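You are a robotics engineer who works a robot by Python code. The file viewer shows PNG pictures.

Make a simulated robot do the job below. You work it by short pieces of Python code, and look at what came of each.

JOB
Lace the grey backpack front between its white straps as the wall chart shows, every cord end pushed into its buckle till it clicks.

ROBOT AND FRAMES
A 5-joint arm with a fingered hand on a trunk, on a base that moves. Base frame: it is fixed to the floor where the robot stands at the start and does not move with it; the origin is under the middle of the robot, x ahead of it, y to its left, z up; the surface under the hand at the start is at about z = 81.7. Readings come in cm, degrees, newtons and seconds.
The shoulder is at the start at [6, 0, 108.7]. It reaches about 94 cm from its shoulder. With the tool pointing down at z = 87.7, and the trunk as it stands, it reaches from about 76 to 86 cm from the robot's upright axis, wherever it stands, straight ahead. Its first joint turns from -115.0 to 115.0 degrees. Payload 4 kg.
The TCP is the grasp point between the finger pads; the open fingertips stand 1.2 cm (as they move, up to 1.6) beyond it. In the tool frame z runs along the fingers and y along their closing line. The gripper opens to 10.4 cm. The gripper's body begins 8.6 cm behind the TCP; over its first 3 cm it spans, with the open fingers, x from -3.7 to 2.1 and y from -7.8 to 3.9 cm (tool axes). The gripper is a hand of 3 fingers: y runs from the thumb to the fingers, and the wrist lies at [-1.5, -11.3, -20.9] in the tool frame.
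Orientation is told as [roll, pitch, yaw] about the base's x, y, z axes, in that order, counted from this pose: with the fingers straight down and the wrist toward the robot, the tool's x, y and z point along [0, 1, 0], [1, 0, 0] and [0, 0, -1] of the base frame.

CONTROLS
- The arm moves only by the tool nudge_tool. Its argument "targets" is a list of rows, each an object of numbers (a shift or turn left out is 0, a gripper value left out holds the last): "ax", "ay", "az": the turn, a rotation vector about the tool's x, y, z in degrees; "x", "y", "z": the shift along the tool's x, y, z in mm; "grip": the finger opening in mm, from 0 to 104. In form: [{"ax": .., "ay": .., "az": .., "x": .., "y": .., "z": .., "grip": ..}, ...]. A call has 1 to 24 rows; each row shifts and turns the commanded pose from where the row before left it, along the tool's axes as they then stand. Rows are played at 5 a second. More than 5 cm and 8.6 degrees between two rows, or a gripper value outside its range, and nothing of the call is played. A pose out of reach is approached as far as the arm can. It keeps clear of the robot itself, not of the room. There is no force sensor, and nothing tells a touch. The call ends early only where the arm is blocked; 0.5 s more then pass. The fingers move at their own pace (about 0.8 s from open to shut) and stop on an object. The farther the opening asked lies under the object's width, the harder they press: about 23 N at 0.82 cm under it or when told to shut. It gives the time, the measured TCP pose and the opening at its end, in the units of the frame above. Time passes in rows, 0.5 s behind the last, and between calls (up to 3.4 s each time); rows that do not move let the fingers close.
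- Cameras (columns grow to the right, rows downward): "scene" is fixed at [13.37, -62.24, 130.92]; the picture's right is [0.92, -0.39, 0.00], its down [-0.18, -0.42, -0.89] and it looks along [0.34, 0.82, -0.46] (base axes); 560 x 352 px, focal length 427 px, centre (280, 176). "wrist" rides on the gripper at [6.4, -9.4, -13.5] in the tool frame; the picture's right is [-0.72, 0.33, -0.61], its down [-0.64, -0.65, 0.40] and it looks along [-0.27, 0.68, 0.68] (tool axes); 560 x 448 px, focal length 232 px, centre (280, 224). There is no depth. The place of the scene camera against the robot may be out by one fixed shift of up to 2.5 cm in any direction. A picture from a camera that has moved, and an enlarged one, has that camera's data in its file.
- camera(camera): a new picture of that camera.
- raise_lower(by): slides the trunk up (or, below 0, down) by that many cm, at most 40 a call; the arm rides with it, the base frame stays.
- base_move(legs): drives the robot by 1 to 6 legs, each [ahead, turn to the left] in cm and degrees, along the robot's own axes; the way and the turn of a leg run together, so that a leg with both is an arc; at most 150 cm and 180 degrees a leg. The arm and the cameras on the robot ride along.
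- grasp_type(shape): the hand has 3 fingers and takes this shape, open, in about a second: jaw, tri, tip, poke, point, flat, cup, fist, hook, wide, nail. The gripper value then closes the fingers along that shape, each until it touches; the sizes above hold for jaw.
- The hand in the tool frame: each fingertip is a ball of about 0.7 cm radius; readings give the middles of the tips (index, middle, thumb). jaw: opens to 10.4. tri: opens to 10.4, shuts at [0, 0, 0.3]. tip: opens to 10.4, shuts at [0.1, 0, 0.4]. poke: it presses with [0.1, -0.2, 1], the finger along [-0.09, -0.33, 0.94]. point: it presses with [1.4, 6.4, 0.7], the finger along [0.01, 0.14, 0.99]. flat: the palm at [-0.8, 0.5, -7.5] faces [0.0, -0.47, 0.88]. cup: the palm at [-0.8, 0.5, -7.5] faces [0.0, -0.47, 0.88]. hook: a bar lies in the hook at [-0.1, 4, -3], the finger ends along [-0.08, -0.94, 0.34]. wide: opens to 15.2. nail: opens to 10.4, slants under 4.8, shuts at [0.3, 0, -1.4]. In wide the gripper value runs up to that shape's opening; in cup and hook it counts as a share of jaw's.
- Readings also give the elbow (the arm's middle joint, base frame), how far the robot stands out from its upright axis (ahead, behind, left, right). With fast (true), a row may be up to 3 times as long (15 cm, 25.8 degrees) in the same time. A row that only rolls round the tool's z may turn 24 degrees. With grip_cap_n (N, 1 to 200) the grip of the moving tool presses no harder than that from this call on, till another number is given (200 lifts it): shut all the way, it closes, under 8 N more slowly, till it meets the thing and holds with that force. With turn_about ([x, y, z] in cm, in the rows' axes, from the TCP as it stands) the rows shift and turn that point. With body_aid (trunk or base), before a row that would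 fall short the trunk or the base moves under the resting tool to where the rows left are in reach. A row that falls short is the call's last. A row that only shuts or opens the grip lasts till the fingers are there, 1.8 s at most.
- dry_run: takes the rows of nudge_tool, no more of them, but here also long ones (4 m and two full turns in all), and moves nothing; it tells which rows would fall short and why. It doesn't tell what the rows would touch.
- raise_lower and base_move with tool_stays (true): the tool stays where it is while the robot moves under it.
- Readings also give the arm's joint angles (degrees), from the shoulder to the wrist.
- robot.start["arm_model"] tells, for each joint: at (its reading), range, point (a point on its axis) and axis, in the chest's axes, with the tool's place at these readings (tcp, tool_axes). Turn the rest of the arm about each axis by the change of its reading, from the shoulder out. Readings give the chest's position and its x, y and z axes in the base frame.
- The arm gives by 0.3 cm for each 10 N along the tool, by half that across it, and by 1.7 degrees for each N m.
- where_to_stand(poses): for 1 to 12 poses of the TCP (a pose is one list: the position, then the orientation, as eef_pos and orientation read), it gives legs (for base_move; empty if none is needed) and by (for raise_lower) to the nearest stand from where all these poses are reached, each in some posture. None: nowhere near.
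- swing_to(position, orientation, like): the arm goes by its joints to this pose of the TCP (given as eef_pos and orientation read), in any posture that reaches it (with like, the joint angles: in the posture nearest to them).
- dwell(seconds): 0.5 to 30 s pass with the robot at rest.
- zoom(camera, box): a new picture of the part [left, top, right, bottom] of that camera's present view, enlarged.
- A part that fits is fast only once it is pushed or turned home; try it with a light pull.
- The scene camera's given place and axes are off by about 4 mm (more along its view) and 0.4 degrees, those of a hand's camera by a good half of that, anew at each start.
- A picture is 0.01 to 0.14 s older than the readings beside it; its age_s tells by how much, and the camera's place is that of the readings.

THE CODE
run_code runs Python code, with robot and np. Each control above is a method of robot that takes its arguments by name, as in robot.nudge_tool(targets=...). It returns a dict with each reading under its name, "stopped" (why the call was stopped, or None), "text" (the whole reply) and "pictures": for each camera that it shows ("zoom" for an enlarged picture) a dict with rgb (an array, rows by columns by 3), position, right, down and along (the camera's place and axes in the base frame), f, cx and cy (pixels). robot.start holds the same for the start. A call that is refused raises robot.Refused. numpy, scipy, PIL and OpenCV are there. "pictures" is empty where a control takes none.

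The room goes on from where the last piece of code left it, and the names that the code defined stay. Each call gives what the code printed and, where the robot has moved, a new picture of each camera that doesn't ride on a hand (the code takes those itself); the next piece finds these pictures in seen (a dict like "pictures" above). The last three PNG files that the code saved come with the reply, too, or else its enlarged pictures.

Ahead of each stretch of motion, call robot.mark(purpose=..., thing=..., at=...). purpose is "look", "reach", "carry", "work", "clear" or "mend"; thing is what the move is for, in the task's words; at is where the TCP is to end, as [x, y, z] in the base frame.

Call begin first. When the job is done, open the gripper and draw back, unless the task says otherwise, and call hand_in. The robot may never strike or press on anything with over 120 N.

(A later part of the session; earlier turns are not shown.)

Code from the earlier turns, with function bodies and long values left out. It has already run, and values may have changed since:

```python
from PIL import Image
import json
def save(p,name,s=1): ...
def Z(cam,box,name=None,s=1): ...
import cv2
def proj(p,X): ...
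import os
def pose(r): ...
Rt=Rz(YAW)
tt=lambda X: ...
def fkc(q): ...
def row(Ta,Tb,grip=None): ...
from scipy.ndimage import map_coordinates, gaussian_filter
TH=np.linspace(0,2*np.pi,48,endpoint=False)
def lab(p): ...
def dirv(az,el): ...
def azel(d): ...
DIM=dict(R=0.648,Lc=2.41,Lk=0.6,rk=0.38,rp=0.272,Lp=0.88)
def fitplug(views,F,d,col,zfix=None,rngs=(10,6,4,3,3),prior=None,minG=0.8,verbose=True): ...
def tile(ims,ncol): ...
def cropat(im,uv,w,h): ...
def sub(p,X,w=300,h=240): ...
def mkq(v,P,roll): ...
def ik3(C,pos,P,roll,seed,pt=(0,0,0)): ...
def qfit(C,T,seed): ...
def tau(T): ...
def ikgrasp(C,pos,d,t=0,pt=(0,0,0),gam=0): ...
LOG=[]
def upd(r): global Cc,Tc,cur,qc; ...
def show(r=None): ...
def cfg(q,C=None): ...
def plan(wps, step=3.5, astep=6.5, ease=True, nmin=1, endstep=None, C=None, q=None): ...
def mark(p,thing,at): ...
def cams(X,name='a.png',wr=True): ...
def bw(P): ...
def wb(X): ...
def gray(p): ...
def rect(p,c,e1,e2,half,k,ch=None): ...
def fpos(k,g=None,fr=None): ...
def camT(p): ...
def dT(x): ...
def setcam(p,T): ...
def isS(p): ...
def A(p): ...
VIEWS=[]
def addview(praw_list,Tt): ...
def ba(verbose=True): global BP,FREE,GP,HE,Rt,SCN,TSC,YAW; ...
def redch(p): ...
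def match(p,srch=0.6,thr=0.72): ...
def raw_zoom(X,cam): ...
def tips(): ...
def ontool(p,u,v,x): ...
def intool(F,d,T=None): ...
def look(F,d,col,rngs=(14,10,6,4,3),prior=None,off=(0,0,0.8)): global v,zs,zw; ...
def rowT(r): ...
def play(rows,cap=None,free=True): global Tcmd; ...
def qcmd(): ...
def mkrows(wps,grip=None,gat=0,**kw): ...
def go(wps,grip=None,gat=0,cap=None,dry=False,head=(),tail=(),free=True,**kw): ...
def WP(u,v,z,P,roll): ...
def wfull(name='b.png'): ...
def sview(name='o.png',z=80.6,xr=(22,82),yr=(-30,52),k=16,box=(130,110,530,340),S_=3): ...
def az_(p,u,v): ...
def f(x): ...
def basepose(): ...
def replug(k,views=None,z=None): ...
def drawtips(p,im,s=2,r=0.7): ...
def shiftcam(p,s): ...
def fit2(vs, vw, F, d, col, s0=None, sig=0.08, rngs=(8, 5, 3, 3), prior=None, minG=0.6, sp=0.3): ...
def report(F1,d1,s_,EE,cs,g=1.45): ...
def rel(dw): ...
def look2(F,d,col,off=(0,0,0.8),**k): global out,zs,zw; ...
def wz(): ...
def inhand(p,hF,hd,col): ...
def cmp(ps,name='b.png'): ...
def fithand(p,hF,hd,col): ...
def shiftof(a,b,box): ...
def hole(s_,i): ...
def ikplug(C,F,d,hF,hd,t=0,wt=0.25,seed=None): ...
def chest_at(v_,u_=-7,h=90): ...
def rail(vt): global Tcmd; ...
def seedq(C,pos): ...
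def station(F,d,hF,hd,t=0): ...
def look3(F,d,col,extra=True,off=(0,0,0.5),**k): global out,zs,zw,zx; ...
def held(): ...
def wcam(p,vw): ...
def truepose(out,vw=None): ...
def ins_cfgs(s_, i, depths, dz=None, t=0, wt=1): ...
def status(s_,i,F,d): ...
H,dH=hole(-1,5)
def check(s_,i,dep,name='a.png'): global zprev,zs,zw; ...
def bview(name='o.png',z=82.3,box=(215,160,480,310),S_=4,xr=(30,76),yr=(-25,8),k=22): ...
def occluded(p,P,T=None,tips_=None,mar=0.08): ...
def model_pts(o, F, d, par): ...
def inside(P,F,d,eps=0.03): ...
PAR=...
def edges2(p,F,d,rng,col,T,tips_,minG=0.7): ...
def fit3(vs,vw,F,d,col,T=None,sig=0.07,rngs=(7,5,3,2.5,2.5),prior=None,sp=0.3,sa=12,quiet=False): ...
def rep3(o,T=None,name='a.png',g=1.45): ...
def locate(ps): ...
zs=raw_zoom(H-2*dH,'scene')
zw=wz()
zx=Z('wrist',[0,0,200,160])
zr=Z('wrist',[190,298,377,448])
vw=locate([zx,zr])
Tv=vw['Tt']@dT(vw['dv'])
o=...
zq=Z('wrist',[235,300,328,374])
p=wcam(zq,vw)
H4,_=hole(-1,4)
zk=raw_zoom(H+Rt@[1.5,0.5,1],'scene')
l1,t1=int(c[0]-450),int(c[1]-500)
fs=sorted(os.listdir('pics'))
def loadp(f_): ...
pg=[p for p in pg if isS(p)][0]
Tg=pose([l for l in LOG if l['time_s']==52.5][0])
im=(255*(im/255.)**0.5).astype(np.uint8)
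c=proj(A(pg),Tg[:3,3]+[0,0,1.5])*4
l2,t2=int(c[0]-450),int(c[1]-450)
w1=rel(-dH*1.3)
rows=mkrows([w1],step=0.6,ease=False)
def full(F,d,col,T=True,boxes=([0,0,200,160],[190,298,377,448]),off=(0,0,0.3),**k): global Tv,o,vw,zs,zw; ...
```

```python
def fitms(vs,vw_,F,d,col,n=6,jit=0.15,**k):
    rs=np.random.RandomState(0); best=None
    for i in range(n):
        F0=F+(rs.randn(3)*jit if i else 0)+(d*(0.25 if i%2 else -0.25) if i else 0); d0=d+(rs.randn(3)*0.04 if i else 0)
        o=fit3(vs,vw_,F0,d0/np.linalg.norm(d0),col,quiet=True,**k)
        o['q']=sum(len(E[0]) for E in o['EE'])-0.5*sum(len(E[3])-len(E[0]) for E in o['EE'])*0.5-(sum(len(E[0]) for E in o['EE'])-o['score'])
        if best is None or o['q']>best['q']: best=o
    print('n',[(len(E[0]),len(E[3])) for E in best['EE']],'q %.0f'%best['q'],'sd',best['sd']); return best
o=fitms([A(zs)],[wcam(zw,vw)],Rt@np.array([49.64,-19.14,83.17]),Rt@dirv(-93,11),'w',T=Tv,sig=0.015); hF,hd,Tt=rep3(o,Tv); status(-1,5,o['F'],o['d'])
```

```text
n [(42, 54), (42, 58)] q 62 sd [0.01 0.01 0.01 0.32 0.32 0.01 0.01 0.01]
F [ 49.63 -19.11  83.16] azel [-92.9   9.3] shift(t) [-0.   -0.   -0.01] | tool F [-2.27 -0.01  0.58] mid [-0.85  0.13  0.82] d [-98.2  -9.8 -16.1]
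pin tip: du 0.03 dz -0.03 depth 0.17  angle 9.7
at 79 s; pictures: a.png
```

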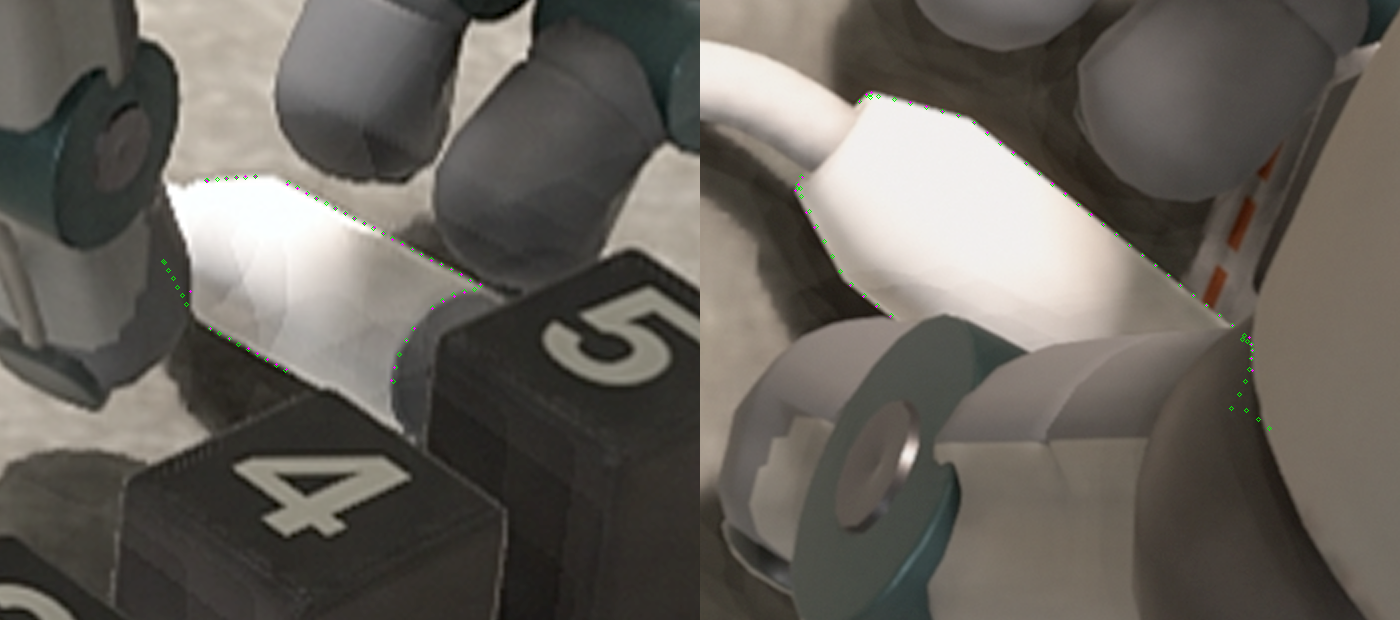

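```python
g1=rel(Tc[:3,:3]@np.array([-0.12,0.15,0.62]))
mark('mend','white cord, right end',g1)
g2=g1.copy(); g2[2]+=0.45
rows=mkrows([g1],nmin=2,step=1)+[dict(grip=0)]
Ta=Cc@fkc(ik3(Cc,g1[:3],g1[3],g1[4],qc)[0]); Tb=Cc@fkc(ik3(Cc,g2[:3],g2[3],g2[4],qc)[0]); rb=row(Ta,Tb)
rows+=[{k:v/2 for k,v in rb.items()}]*2
r=play(rows,cap=4,free=False)
def full(F,d,col,T=True,boxes=([0,0,200,160],[190,298,377,448]),off=(0,0,0.3),**k):
    global zs,zw,vw,o,Tv
    zw=raw_zoom(F-1.5*d,'wrist'); zs=raw_zoom(F-1.2*d+off,'scene')
    vw=locate([Z('wrist',b) for b in boxes]); Tv=vw['Tt']@dT(vw['dv'])
    if len(vw['obs'])>5: VIEWS.append(vw)
    o=fitms([A(zs)],[wcam(zw,vw)],F,d,col,T=Tv if T else None,sig=max(0.015,vw['sd'][:3].max()),**k); return rep3(o,Tv)
hF,hd,Tt=full(Rt@np.array([49.62,-19.1,83.3]),Rt@dirv(-92,2),'w'); status(-1,5,o['F'],o['d'])
```

```text
t 81.3 tcp(t) [ 49.81 -16.87  83.55] rpy [0.0, -0.3, 14.6] gap 0.69 q [ 87.3  38.8 110.1  -6.1   0.1] stop None
  rows 5 meas-cmd(t) [ 0.09  0.14 -0.04] rot [-0.21 -0.02  0.14] tips [0.6, 1.0, 0.44] [-0.03, -1.41, 0.25]
located by 13 dv [-0.06 -0.05 -0.   -0.01 -0.04 -0.03] sd [0.01 0.01 0.02] rms 0.60
n [(39, 45), (22, 30)] q 52 sd [0.02 0.02 0.02 0.52 0.59 0.01 0.02 0.01]
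F [ 49.64 -19.03  83.25] azel [-91.6   2.1] shift(t) [ 0. -0. -0.] | tool F [-2.09 -0.24  0.3 ] mid [-0.65 -0.13  0.35] d [-99.6  -7.6  -3.6]
pin tip: du 0.06 dz -0.05 depth 0.11  angle 2.6
at 81 s; pictures: scene, a.png
```

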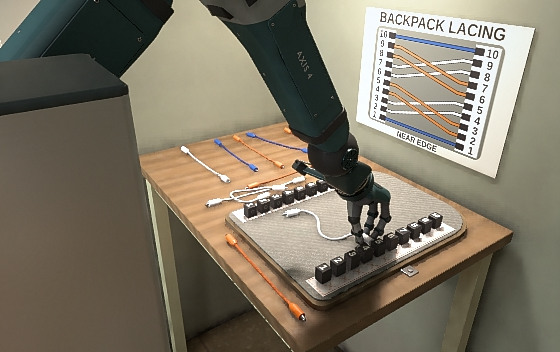

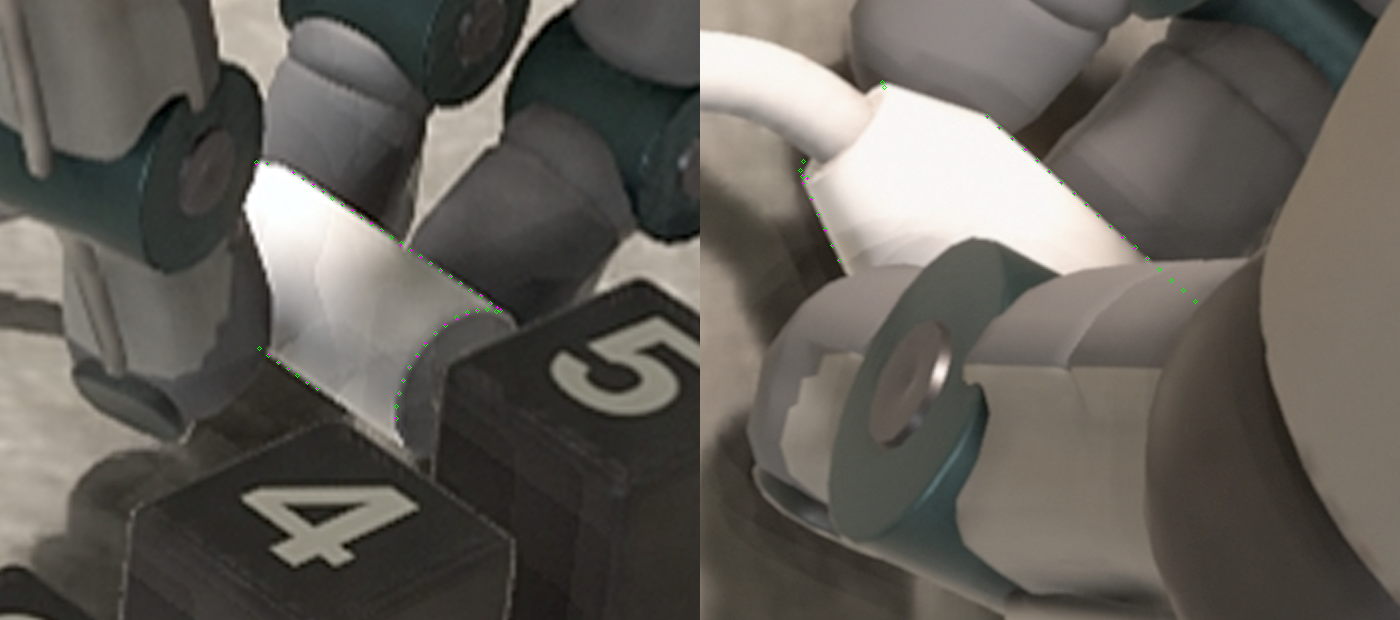

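```python
T_before=Tt.copy()
w1=rel(dH*0.5+[0,0,0.03])
mark('work','white cord into right buckle 5',w1)
r=go([w1],step=0.25,ease=False,head=[dict(grip=0)],cap=20,free=False)
hF,hd,Tt=full(o['F']+0.3*dH,o['d'],'w'); status(-1,5,o['F'],o['d']); print('hand moved',tt(Tt[:3,3]-T_before[:3,3]))
```

```text
t 82.5 tcp(t) [ 49.85 -17.41  83.65] rpy [0.2, -0.2, 14.2] gap 0.59 q [ 87.8  38.6 110.1  -6.    0.2] stop None
  rows 4 meas-cmd(t) [0.13 0.1  0.03] rot [-0.11  0.18  0.04] tips [0.89, 0.91, 0.4] [0.17, -1.31, 0.33]
located by 13 dv [-0.05 -0.04 -0.1  -0.04 -0.03 -0.03] sd [0.01 0.01 0.02] rms 0.63
n [(22, 25), (20, 23)] q 34 sd [0.02 0.03 0.03 1.02 1.52 0.01 0.02 0.02]
F [ 49.62 -19.23  83.32] azel [-91.2  -0.8] shift(t) [-0.01  0.   -0.01] | tool F [-1.76 -0.27  0.42] mid [-0.31 -0.18  0.4 ] d [-99.8  -6.3   1. ]
pin tip: du 0.04 dz -0.02 depth 0.30  angle 1.5
hand moved [ 0.04 -0.53  0.2 ]
at 83 s; pictures: scene, a.png
```

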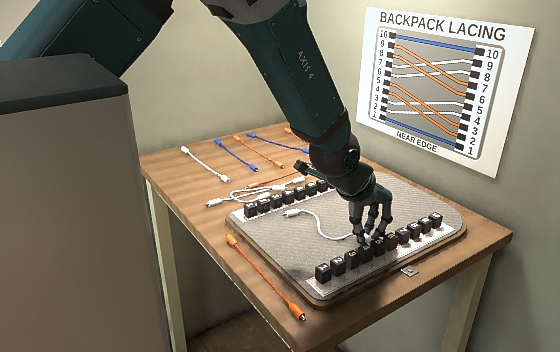

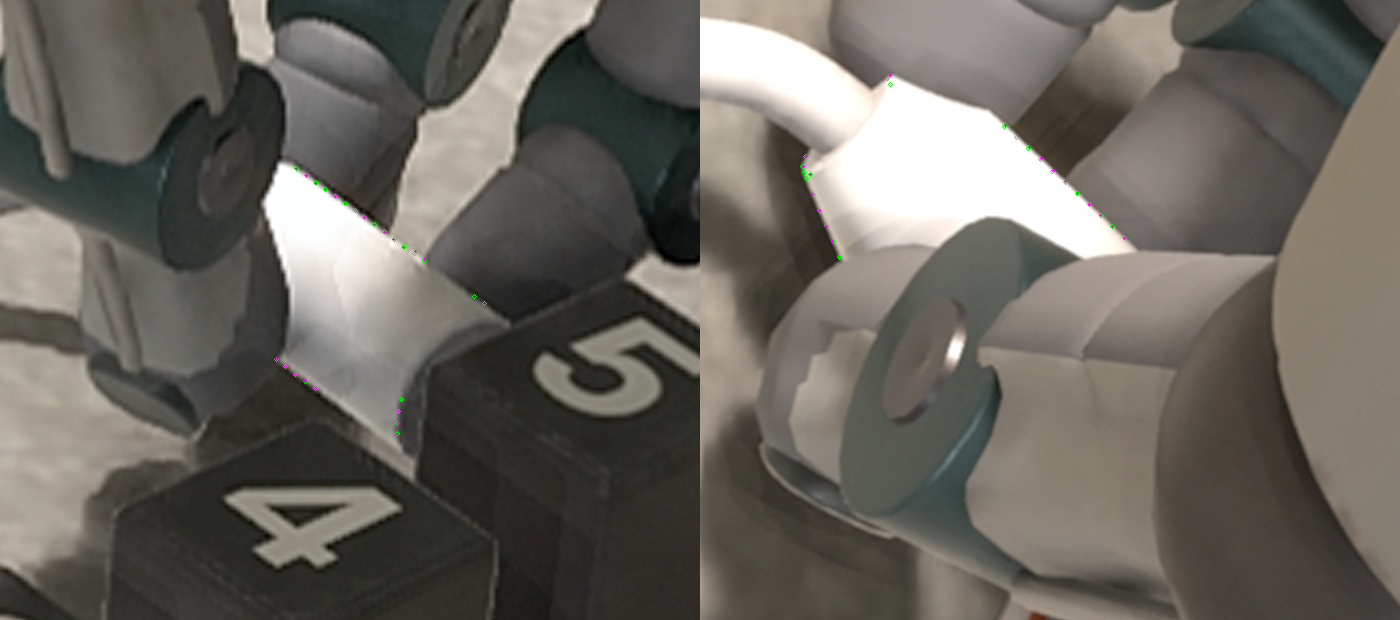

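```python
T_before=Tt.copy()
w1=rel(dH*0.65)
r=go([w1],step=0.25,ease=False,free=False)
hF,hd,Tt=full(o['F']+0.4*dH,o['d'],'w'); status(-1,5,o['F'],o['d']); print('hand moved',tt(Tt[:3,3]-T_before[:3,3])); print(r['fingertips'])
save(zs,'b.png',2)
```

```text
t 83.5 tcp(t) [ 49.76 -17.88  83.62] rpy [0.1, -0.3, 13.6] gap 0.58 q [ 88.3  38.6 110.1  -6.    0.1] stop None
  rows 3 meas-cmd(t) [ 0.04  0.26 -0.  ] rot [-0.21  0.14 -0.05] tips [0.94, 0.92, 0.38] [0.34, -1.28, 0.35]
located by 11 dv [ 0.01  0.12 -0.09  0.08 -0.01 -0.03] sd [0.01 0.01 0.02] rms 0.75
n [(14, 18), (18, 21)] q 27 sd [0.08 0.03 0.09 1.56 2.05 0.02 0.02 0.02]
F [ 49.65 -19.69  83.31] azel [-92.6  -0.4] shift(t) [-0. -0. -0.] | tool F [-1.81 -0.28  0.39] mid [-0.37 -0.17  0.38] d [-99.7  -7.6   0.5]
pin tip: du 0.06 dz -0.02 depth 0.77  angle 2.6
hand moved [ 0.06 -0.41 -0.04]
[[0.94, 0.92, 0.38], [-1.13, 0.77, 0.43], [0.34, -1.28, 0.35]]
at 83 s; pictures: scene, a.png, b.png
```

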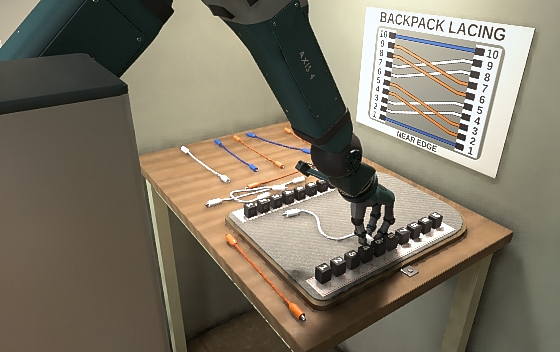

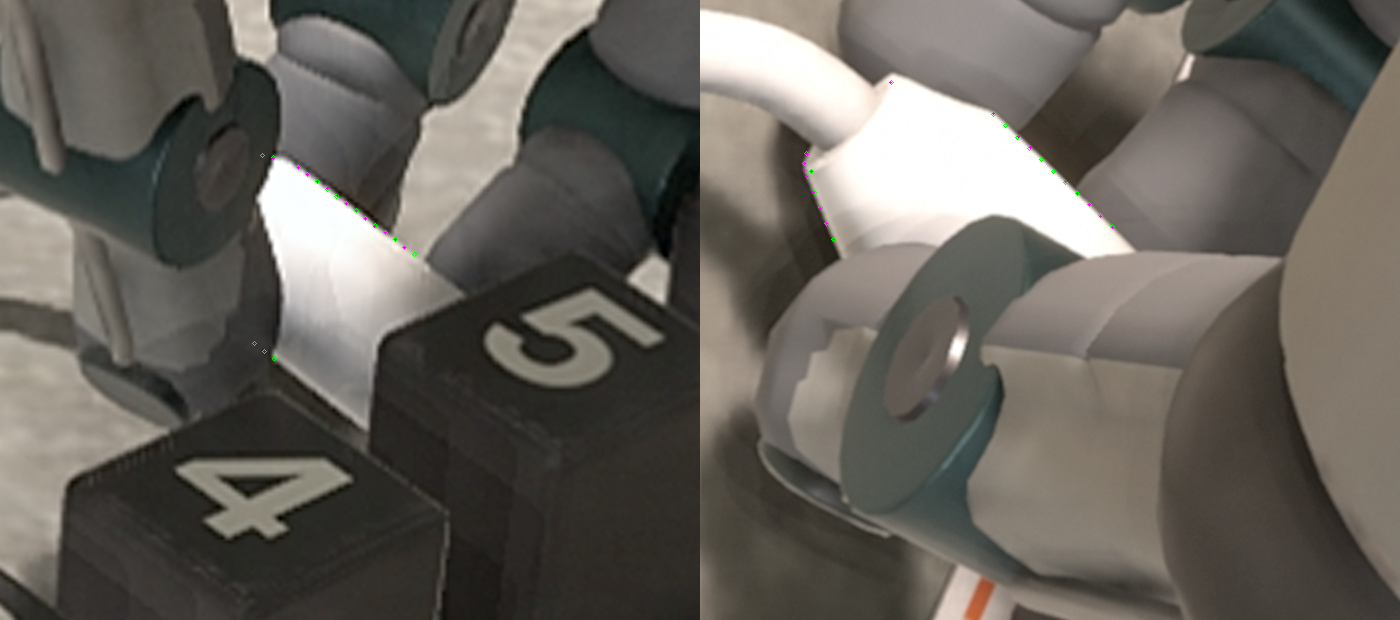

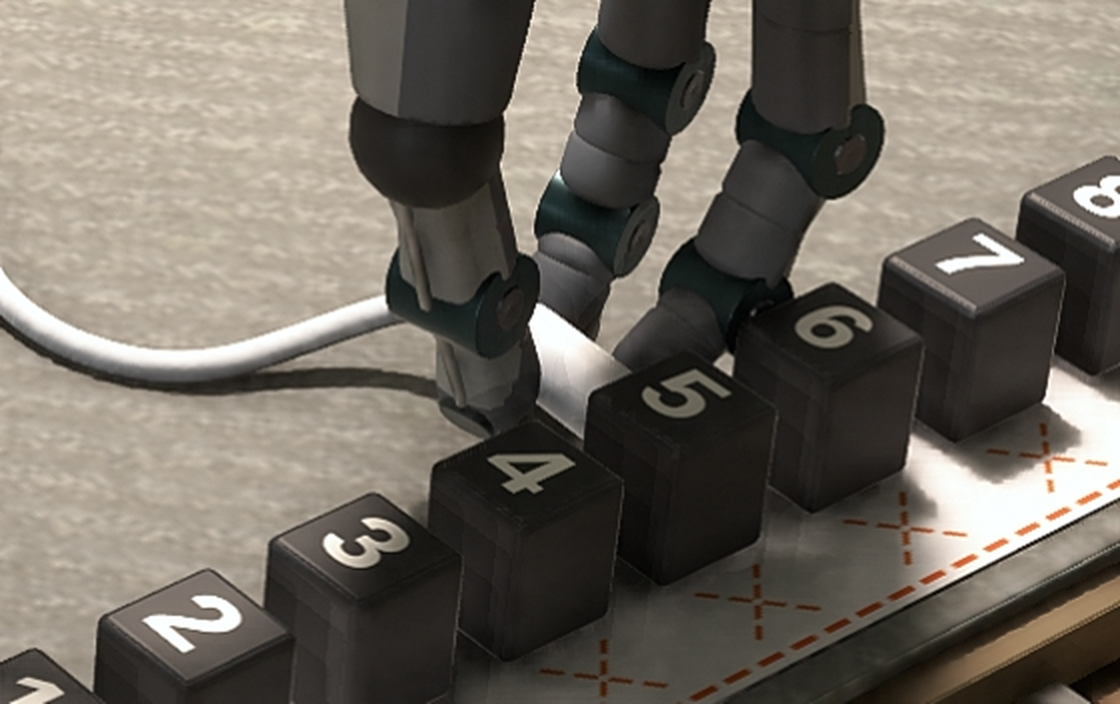

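```python
w1=rel(-dH*0.8)
rows=[dict(grip=15)]+mkrows([w1],step=0.8,ease=False)
r=play(rows,free=False)
hF,hd,Tt=full(o['F'],o['d'],'w'); status(-1,5,o['F'],o['d']); os.rename('a.png','b.png')
T_before=Tt.copy()
r=go([rel(dH*0.6)],step=0.25,ease=False,head=[dict(grip=0)],cap=20,free=False)
hF,hd,Tt=full(o['F']+0.05*dH,o['d'],'w'); status(-1,5,o['F'],o['d']); print('hand moved',tt(Tt[:3,3]-T_before[:3,3])); print(r['fingertips'])
```

```text
t 85.2 tcp(t) [ 49.8  -17.54  83.78] rpy [0.0, -0.3, 14.4] gap 1.63 q [ 87.8  38.5 110.2  -5.9  -0.1] stop None
  rows 3 meas-cmd(t) [ 0.08 -0.2   0.16] rot [-0.22  0.07 -0.07] tips [0.6, 1.59, 0.47] [0.04, -1.51, 0.27]
located by 13 dv [ 0.03 -0.01 -0.1   0.02  0.01  0.04] sd [0.01 0.01 0.02] rms 0.65
n [(20, 25), (31, 37)] q 38 sd [0.08 0.02 0.09 1.61 2.08 0.01 0.02 0.02]
F [ 49.56 -19.7   83.36] azel [-94.3   0.9] shift(t) [-0.   -0.   -0.01] | tool F [-2.18 -0.32  0.51] mid [-0.74 -0.15  0.54] d [-99.3 -11.8  -1.6]
pin tip: du -0.06 dz 0.05 depth 0.77  angle 4.4
t 86.4 tcp(t) [ 49.88 -17.61  83.64] rpy [0.0, -0.2, 13.9] gap 0.73 q [ 88.1  38.5 110.2  -5.9   0.1] stop None
  rows 4 meas-cmd(t) [0.16 0.35 0.02] rot [-0.12 -0.02 -0.11] tips [0.64, 0.92, 0.37] [0.09, -1.06, 0.32]
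located by 13 dv [ 0.04  0.06 -0.05  0.02 -0.05 -0.09] sd [0.01 0.01 0.02] rms 0.67
n [(17, 17), (12, 14)] q 25 sd [0.13 0.03 0.13 1.88 2.13 0.02 0.02 0.02]
F [ 49.56 -19.7   83.39] azel [-96.3   1.3] shift(t) [-0.01  0.   -0.01] | tool F [-2.11 -0.46  0.29] mid [-0.68 -0.25  0.32] d [-98.9 -14.6  -2.2]
pin tip: du -0.09 dz 0.08 depth 0.77  angle 6.4
hand moved [ 0.15 -0.06 -0.2 ]
[[0.64, 0.92, 0.37], [-1.18, 1.05, 0.47], [0.09, -1.06, 0.32]]
at 86 s; pictures: scene, b.png, a.png
```

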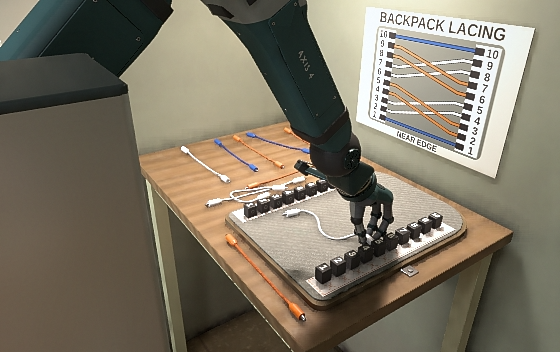

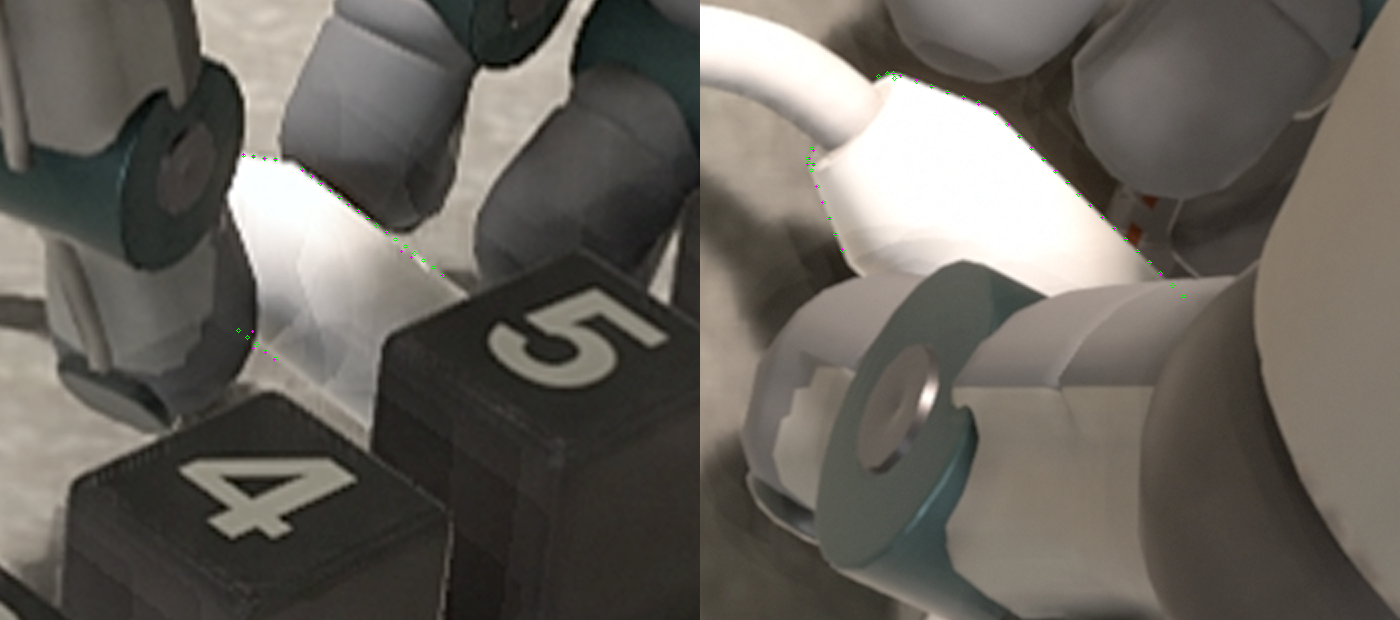

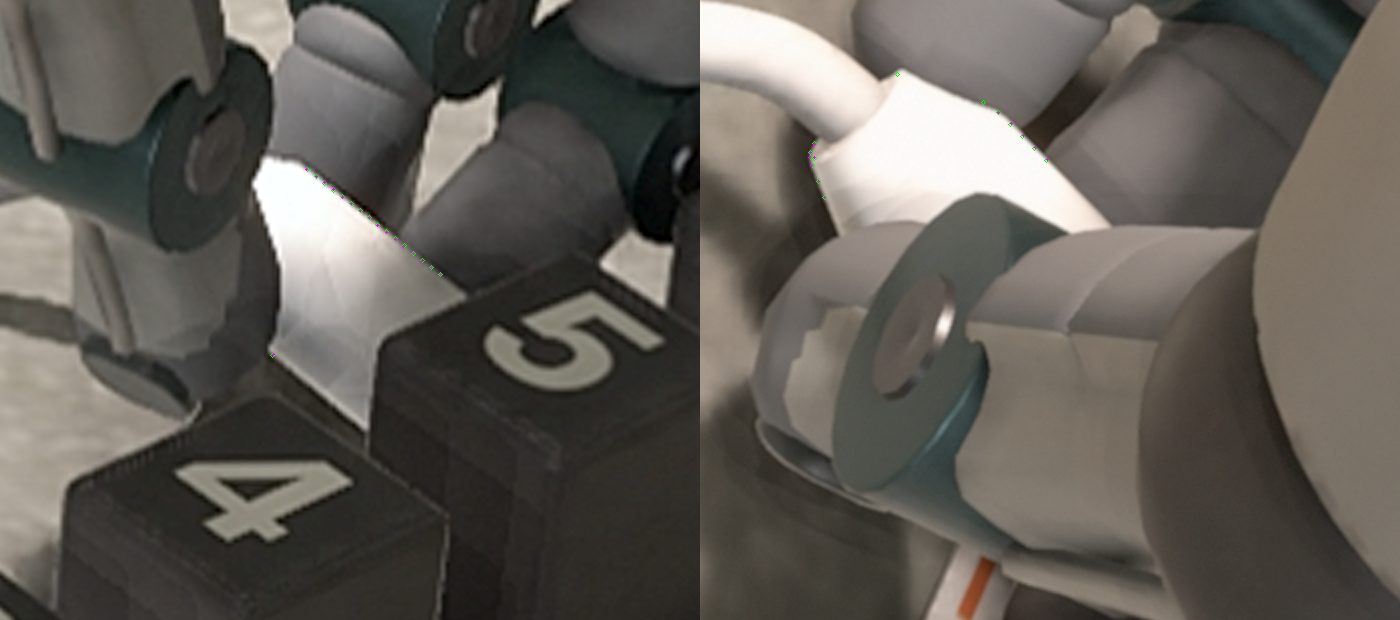

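```python
def depthfit(s_,i,col,dep0=0.77,T=True):
    H,dH=hole(s_,i)
    pr=lambda F,d,s:list((tt(F+DIM['Lp']*d-H)[[0,2]]-[0.03,-0.02])/0.03)
    r_=full(H+(dep0-DIM['Lp'])*dH,dH,col,prior=pr,jit=0.05,n=3,T=T); status(s_,i,o['F'],o['d']); return r_
T_before=Tt.copy()
r=go([rel(dH*0.4)],step=0.25,ease=False,free=False)
hF,hd,Tt=depthfit(-1,5,'w'); print('hand moved',tt(Tt[:3,3]-T_before[:3,3]),r['fingertips']); os.rename('a.png','b.png')
T_before=Tt.copy()
r=go([rel(-dH*1.45)],step=0.5,ease=False,free=False)
hF,hd,Tt=depthfit(-1,5,'w'); print('hand moved',tt(Tt[:3,3]-T_before[:3,3]),r['fingertips'])
```

```text
t 87.1 tcp(t) [ 49.73 -17.6   83.69] rpy [0.1, -0.3, 13.7] gap 0.69 q [ 88.2  38.4 110.3  -6.    0.2] stop None
  rows 2 meas-cmd(t) [0.01 0.75 0.07] rot [-0.21  0.12 -0.34] tips [0.61, 1.09, 0.34] [0.15, -1.09, 0.31]
located by 12 dv [ 0.07  0.11 -0.12  0.04 -0.02 -0.04] sd [0.01 0.01 0.02] rms 0.74
n [(19, 20), (0, 9)] q 14 sd [0.03 0.22 0.06 4.39 4.08 0.02 0.02 0.02]
F [ 49.6  -19.88  83.35] azel [-91.5  -3.5] shift(t) [0. 0. 0.] | tool F [-2.34 -0.33  0.45] mid [-0.89 -0.24  0.37] d [-99.7  -5.8   5.9]
pin tip: du 0.02 dz -0.03 depth 0.95  angle 3.8
hand moved [-0.09  0.04  0.13] [[0.61, 1.09, 0.34], [-1.18, 1.05, 0.47], [0.15, -1.09, 0.31]]
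t 88.2 tcp(t) [ 49.72 -17.1   83.56] rpy [0.0, -0.2, 14.7] gap 0.68 q [ 87.3  38.6 110.2  -5.9   0. ] stop None
  rows 3 meas-cmd(t) [-0.   -0.2  -0.06] rot [-0.12  0.05  0.09] tips [0.65, 0.99, 0.31] [-0.13, -1.17, 0.27]
located by 13 dv [ 0.1   0.06 -0.04  0.01 -0.03 -0.06] sd [0.01 0.01 0.02] rms 0.64
n [(24, 26), (19, 22)] q 32 sd [0.02 0.02 0.02 0.52 0.58 0.01 0.02 0.02]
F [ 49.63 -19.47  83.3 ] azel [-92.5   0.5] shift(t) [-0.   -0.   -0.01] | tool F [-2.46 -0.27  0.29] mid [-1.02 -0.13  0.31] d [-99.6  -9.4  -0.8]
pin tip: du 0.03 dz -0.02 depth 0.55  angle 2.5
hand moved [-0.07  0.53 -0.21] [[0.65, 0.99, 0.31], [-1.18, 1.05, 0.47], [-0.13, -1.17, 0.27]]
at 88 s; pictures: scene, b.png, a.png
```

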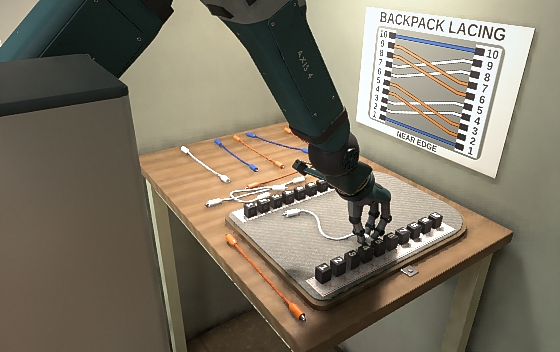

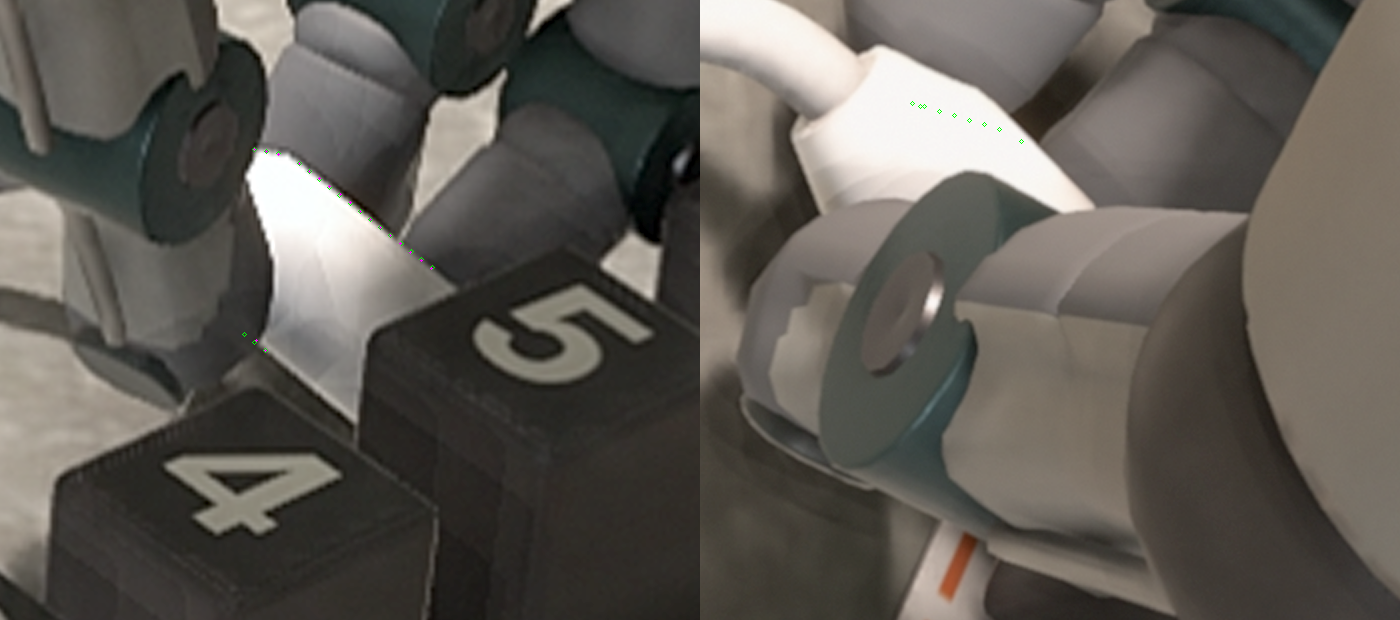

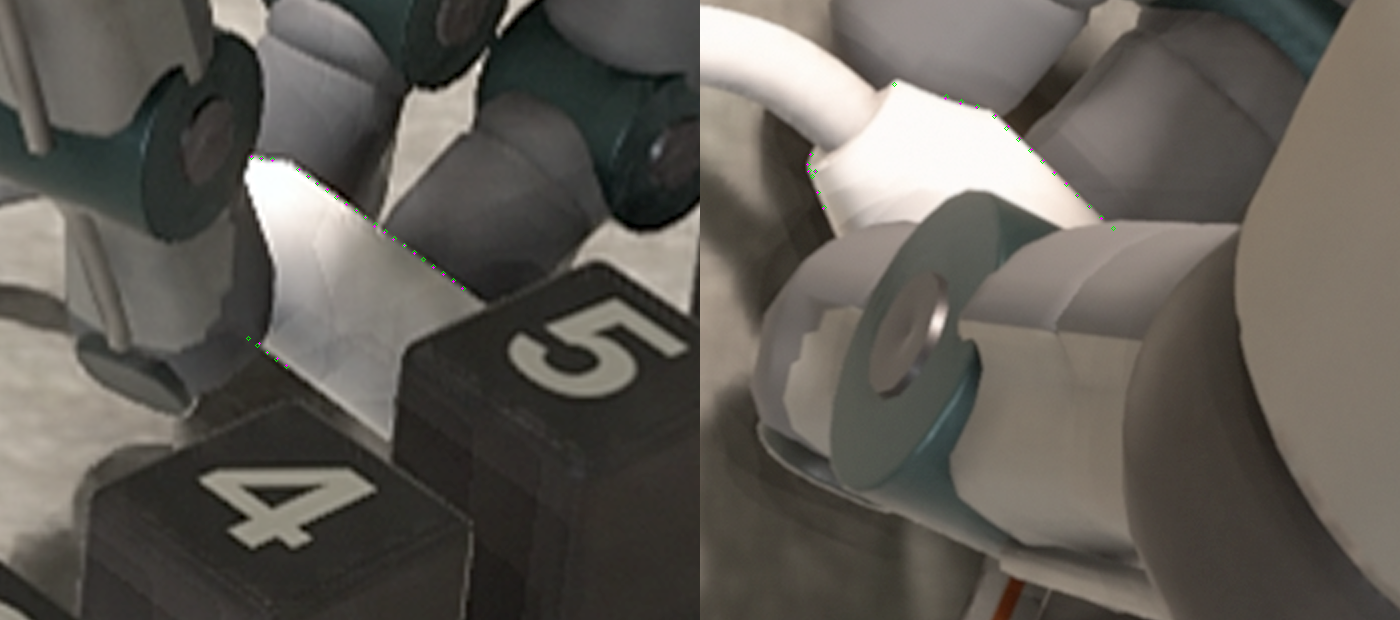

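```python
hF,hd=intool(o['F'],o['d'],Tt)
cs=ins_cfgs(-1,5,[0.55],t=-16,wt=5); c1=cs[0].copy(); c1[:3]+=dH*0.15
print(c1-cfg(qcmd()))
mark('work','white cord into right buckle 5',c1[:3]+dH)
r=go([c1],astep=4,ease=False,free=False)
hF,hd,Tt=depthfit(-1,5,'w',dep0=0.55); os.rename('a.png','b.png'); T_before=Tt.copy()
r=go([rel(dH*1.0)],step=0.3,ease=False,free=False)
hF,hd,Tt=depthfit(-1,5,'w',dep0=0.86); print('hand moved',tt(Tt[:3,3]-T_before[:3,3]),r['fingertips']); save(zs,'c.png',2)
```

```text
misalign 0.9 tau -16.0 [ 86.76  39.44 120.28 -32.75  -2.1 ]
[ -0.18  -0.19   0.01 -15.84  -2.09]
t 89.3 tcp(t) [ 49.55 -17.14  83.69] rpy [-1.9, -15.8, 16.6] gap 0.7 q [ 87.3  39.3 120.1 -32.4  -2.3] stop None
  rows 4 meas-cmd(t) [ 0.04 -0.08  0.06] rot [ 0.1  -0.23 -0.02] tips [0.67, 1.06, 0.42] [0.0, -1.13, 0.34]
located by 13 dv [-0.05  0.07  0.03  0.06 -0.04  0.08] sd [0.01 0.01 0.01] rms 0.62
n [(20, 22), (13, 17)] q 26 sd [0.02 0.02 0.02 1.43 1.24 0.01 0.01 0.01]
F [ 49.65 -19.18  83.31] azel [-93.5  -0. ] shift(t) [-0. -0. -0.] | tool F [-1.98 -0.23  0.38] mid [-0.55 -0.04  0.39] d [-99.1 -13.6  -0.5]
pin tip: du 0.04 dz -0.02 depth 0.26  angle 3.5
t 90.4 tcp(t) [ 49.52 -17.61  83.77] rpy [-1.8, -16.2, 16.0] gap 0.71 q [ 88.   39.3 120.4 -32.9  -2.1] stop None
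  rows 4 meas-cmd(t) [0.01 0.42 0.14] rot [-0.32  0.11 -0.48] tips [0.55, 1.1, 0.43] [0.21, -1.05, 0.12]
located by 13 dv [-0.04 -0.12 -0.03  0.09 -0.11  0.  ] sd [0.01 0.01 0.01] rms 0.65
n [(15, 19), (8, 21)] q 14 sd [0.02 0.02 0.02 0.69 0.55 0.01 0.01 0.01]
F [ 49.55 -20.02  83.38] azel [-88.9  -5.9] shift(t) [-0.01 -0.   -0.01] | tool F [-2.35 -0.11  0.44] mid [-0.92  0.    0.27] d [-99.   -7.8  11.8]
pin tip: du 0.02 dz -0.03 depth 1.09  angle 6.1
hand moved [-0.23 -0.47  0.08] [[0.55, 1.1, 0.43], [-1.07, 1.06, 0.38], [0.21, -1.05, 0.12]]
at 90 s; pictures: scene, b.png, a.png, c.png
```

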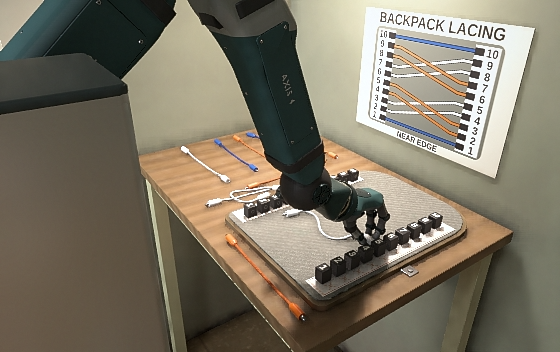

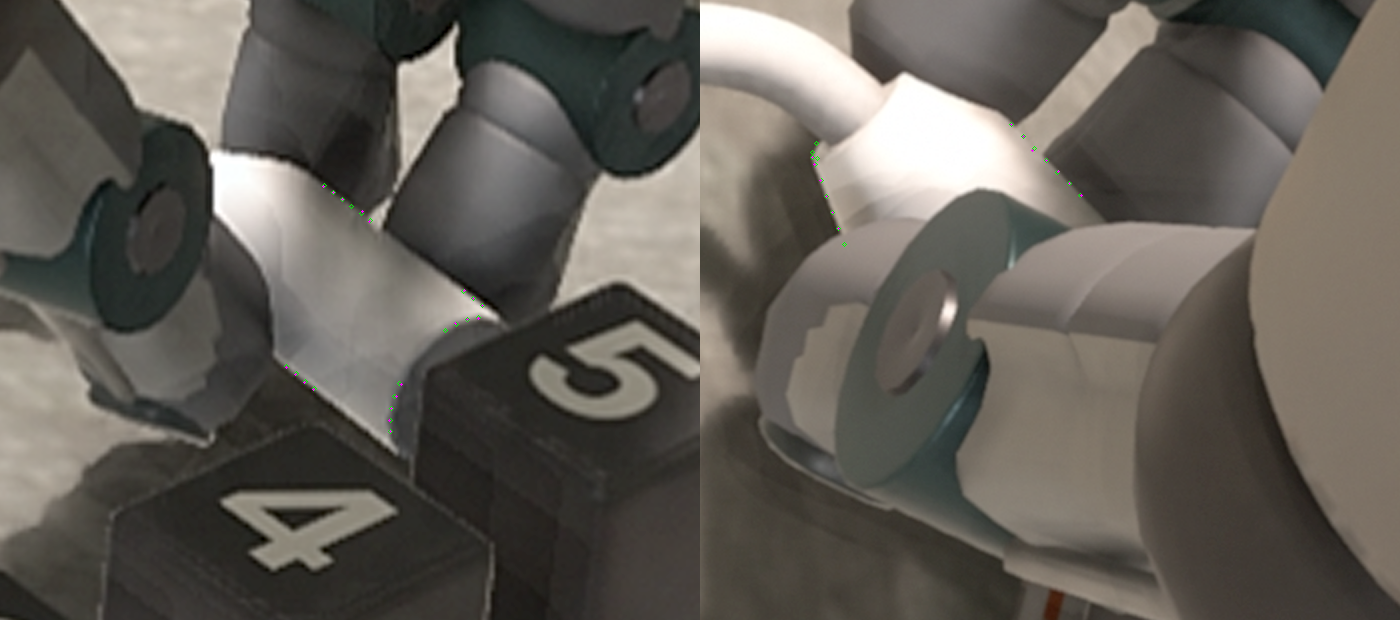

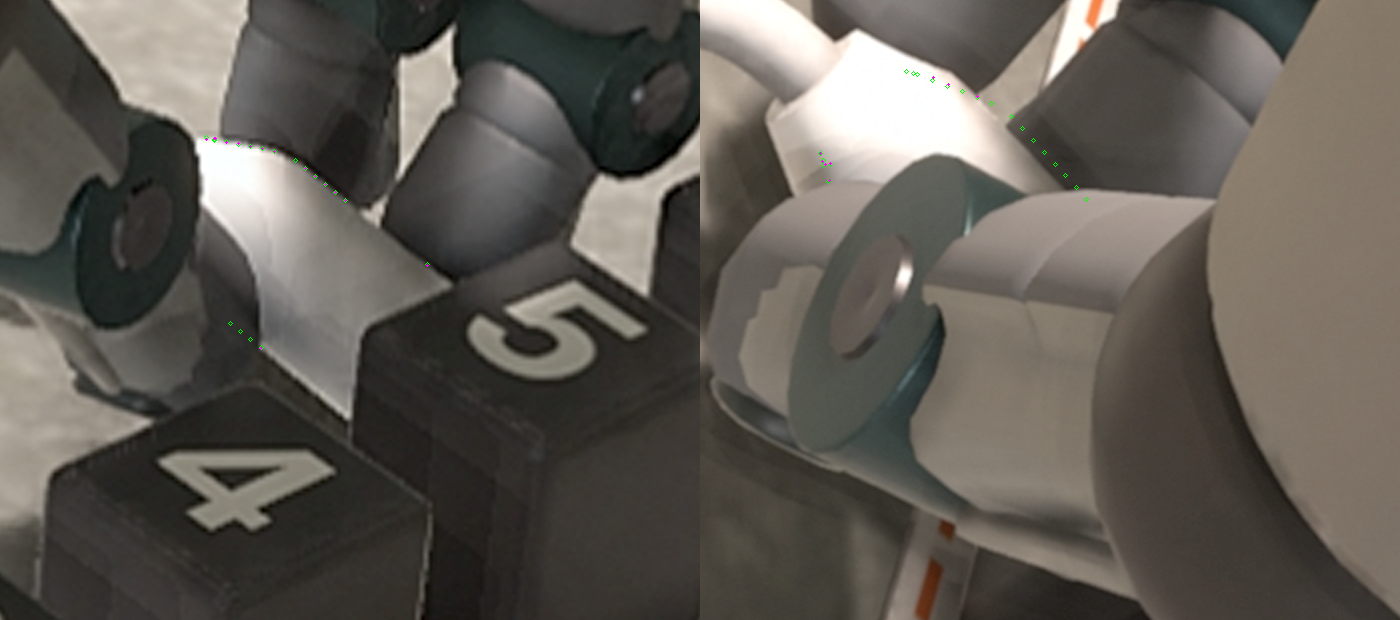

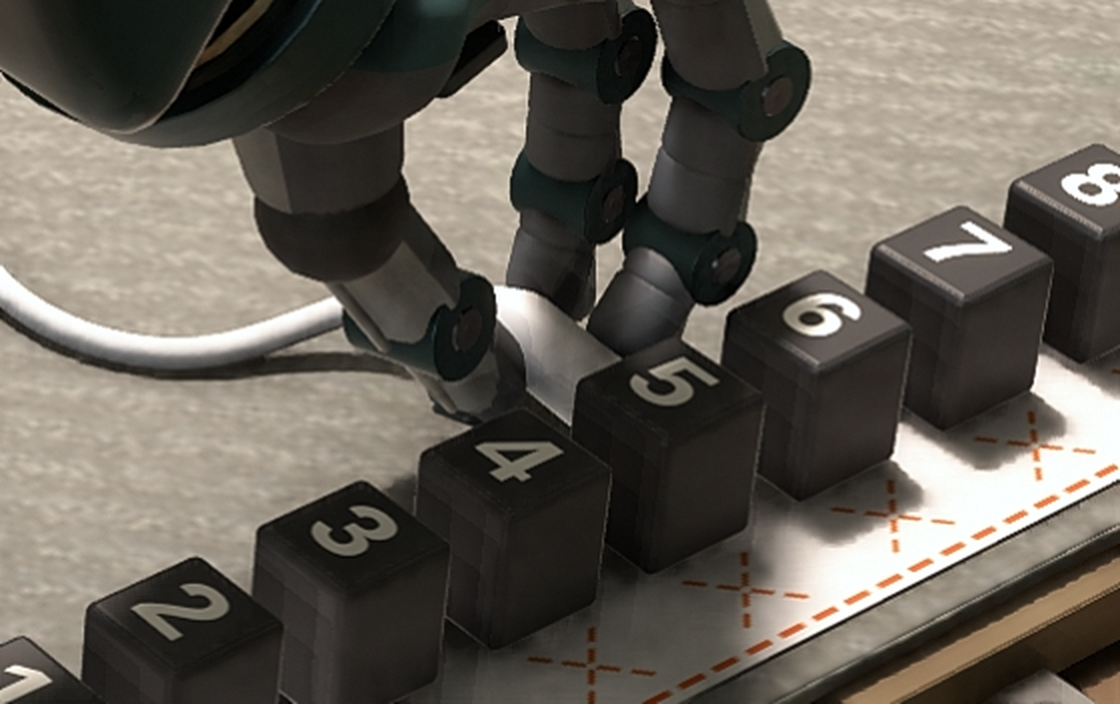

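```python
def occluded(p,P,T=None,tips_=None,mar=0.04):
    o=np.array(p['position']); P=np.atleast_2d(P); occ=np.zeros(len(P),bool)
    ob=wb(o); Pb=wb(P); D=Pb-ob
    cs=np.array([[(i-5.5)*3.2,s_*12.0,1.315] for s_ in (1,-1) for i in range(1,11)]); h=np.array([1.1+mar,1.0+0.02,1.315+mar])
    t1=(cs[:,None]-h-ob)/D[None]; t2=(cs[:,None]+h-ob)/D[None]; tn=np.minimum(t1,t2).max(2); tf=np.maximum(t1,t2).min(2)
    occ|=((tn<tf)&(tn<1)&(tf>0)).any(0)
    if T is not None:
        C_=[];R_=[]
        for k,t in enumerate(tips_):
            t=np.array(t,float)+[0,0,0.08]
            k1=t+[[0.05,0.7,-1.6],[-0.3,1.15,-1.3],[0,-0.8,-2.0]][k]; k2=k1+([0,-1.3,-3.2] if k==2 else [0,0.9,-2.3])
            r0=0.74 if k==2 else 0.6
            for a,b,r_ in [(t,k1,r0),(k1-[0.35,0,0],k1+[0.35,0,0],0.85 if k==2 else 0.75),(k1,k2,0.85)]:
                for f_ in np.linspace(0,1,6): C_.append(a+(b-a)*f_); R_.append(r_)
        Ti=np.linalg.inv(T); ot=Ti[:3,:3]@o+Ti[:3,3]; Pt=P@Ti[:3,:3].T+Ti[:3,3]; L=np.linalg.norm(Pt-ot,axis=1); U=(Pt-ot)/L[:,None]
        C_=np.array(C_)-ot; tc=C_@U.T; h2=np.array(R_)[:,None]**2-((C_**2).sum(1)[:,None]-tc**2)
        occ|=((h2>0)&(tc-np.sqrt(np.maximum(h2,0))<L[None]-0.1)).any(0)
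    return occ
def quality(o,col,T):
    q=0; info=[]
    for p in o['cams']:
        k=np.clip(p['f']/np.linalg.norm(p['position']-o['F'])/35,0.8,2.5)
        idx,E,N,uv=edges2(p,o['F'],o['d'],2.5*np.sqrt(k),col,T,cur['fingertips'])
        if len(idx):
            P,_=model_pts(np.array(p['position']),o['F'],o['d'],PAR[idx]); r_=((proj(p,P)-E)*N).sum(1)
            Lb=lab(p); g=np.linalg.norm([map_coordinates(Lb[...,i],(E+1.5*N-0.5).T[::-1],order=1)-map_coordinates(Lb[...,i],(E-1.5*N-0.5).T[::-1],order=1) for i in range(3)],axis=0)
            w=np.exp(-0.5*(r_/(0.8*np.sqrt(k)))**2)*np.minimum(g/8,1); w=w*np.where(PAR[idx,0]==0,0.6,1.0); inl=w.sum()
        else: inl=0
        q+=inl-0.15*len(uv); info.append((round(float(inl),1),len(uv)))
    return q,info
def fitms(vs,vw_,F,d,col,n=None,jit=0.08,ax=(0,-0.2,0.2,-0.4,0.4),T=None,**k):
    rs=np.random.RandomState(0); best=None
    starts=[(a,0) for a in ax]+[(a,1) for a in ax[:3]]*(1 if n is None else n//3)
    for a,j in starts:
        F0=F+d*a+rs.randn(3)*jit*j*1.5; d0=d+rs.randn(3)*0.04*j
        o=fit3(vs,vw_,F0,d0/np.linalg.norm(d0),col,quiet=True,T=T,**k); o['q'],o['info']=quality(o,col,T)
        if best is None or o['q']>best['q']: best=o
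    print('fit',best['info'],'q %.0f'%best['q'],'sd',best['sd'][:5]); return best
pr=lambda F,d,s:list((tt(F+DIM['Lp']*d-H)[[0,2]]-[0.03,-0.02])/0.04)
o=fitms([A(zs)],[wcam(zw,vw)],H-0.15*dH,dH,'w',T=Tv,sig=0.015,prior=pr); hF,hd,Tt=rep3(o,Tv); status(-1,5,o['F'],o['d'])
```

```text
fit [(16.3, 33), (14.1, 24)] q 22 sd [0.02 0.02 0.02 0.73 0.57]
F [ 49.63 -19.72  83.32] azel [-93.6  -1. ] shift(t) [-0. -0. -0.] | tool F [-2.06 -0.05  0.52] mid [-0.62  0.15  0.5 ] d [-99.1 -13.5   1.2]
pin tip: du 0.02 dz -0.02 depth 0.80  angle 3.8
at 90 s; pictures: a.png
```

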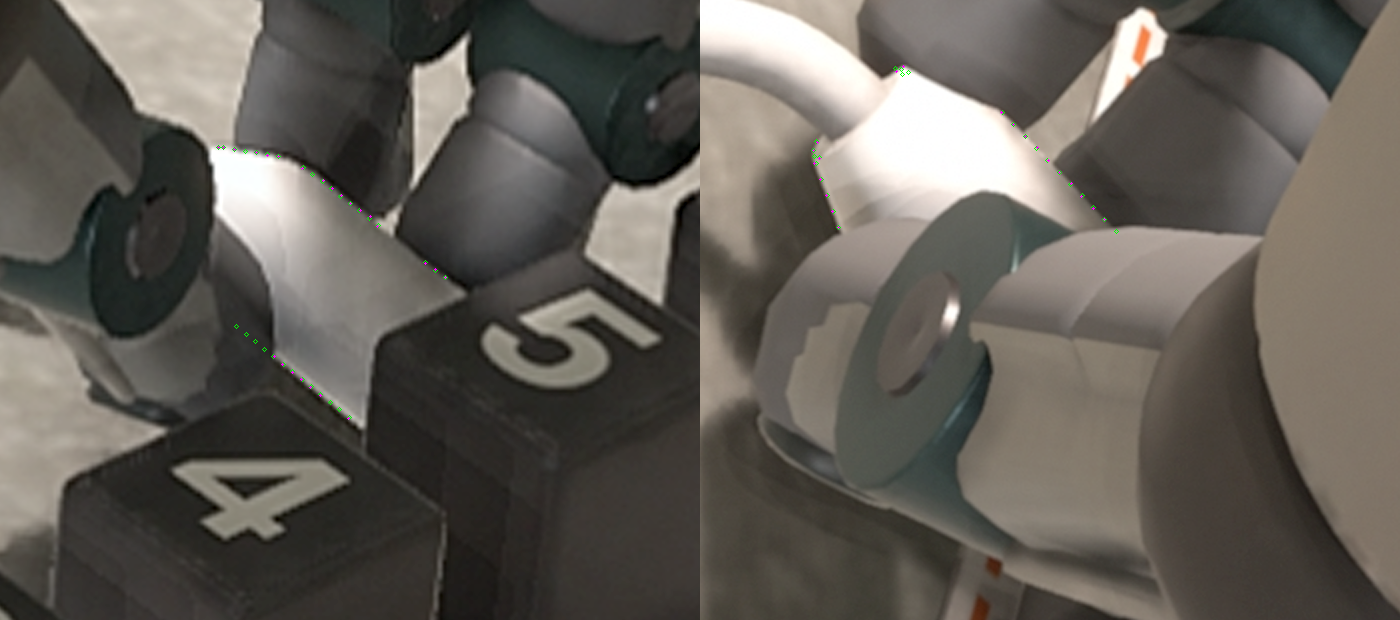

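```python
def depthfit(s_,i,col,dep0=0.77,T=True,**k):
    H,dH=hole(s_,i)
    pr=lambda F,d,s:list((tt(F+DIM['Lp']*d-H)[[0,2]]-[0.02,-0.02])/0.04)
    r_=full(H+(dep0-DIM['Lp'])*dH,dH,col,prior=pr,T=T,**k); status(s_,i,o['F'],o['d']); return r_
T_before=Tt.copy()
r=go([rel(dH*0.3)],step=0.3,ease=False,free=False)
hF,hd,Tt=depthfit(-1,5,'w',dep0=0.83); print('hand moved',tt(Tt[:3,3]-T_before[:3,3]),r['fingertips'])
```

```text
t 91.0 tcp(t) [ 49.56 -17.84  83.74] rpy [-1.7, -16.1, 15.6] gap 0.71 q [ 88.1  39.2 120.4 -32.7  -1.9] stop None
  rows 2 meas-cmd(t) [0.05 0.5  0.11] rot [-0.21  0.15 -0.37] tips [0.55, 1.1, 0.43] [0.29, -1.09, 0.24]
located by 13 dv [ 0.02  0.08  0.03 -0.03 -0.05 -0.01] sd [0.01 0.01 0.02] rms 0.59
fit [(19.4, 33), (16.3, 29)] q 26 sd [0.02 0.02 0.02 0.72 0.57]
F [ 49.62 -19.72  83.32] azel [-93.7  -0.8] shift(t) [-0. -0. -0.] | tool F [-1.9  -0.25  0.41] mid [-0.46 -0.06  0.4 ] d [-99.2 -12.9   0.8]
pin tip: du 0.01 dz -0.02 depth 0.80  angle 3.8
hand moved [ 0.24 -0.15 -0.04] [[0.55, 1.1, 0.43], [-1.07, 1.06, 0.38], [0.29, -1.09, 0.24]]
at 91 s; pictures: scene, a.png
```

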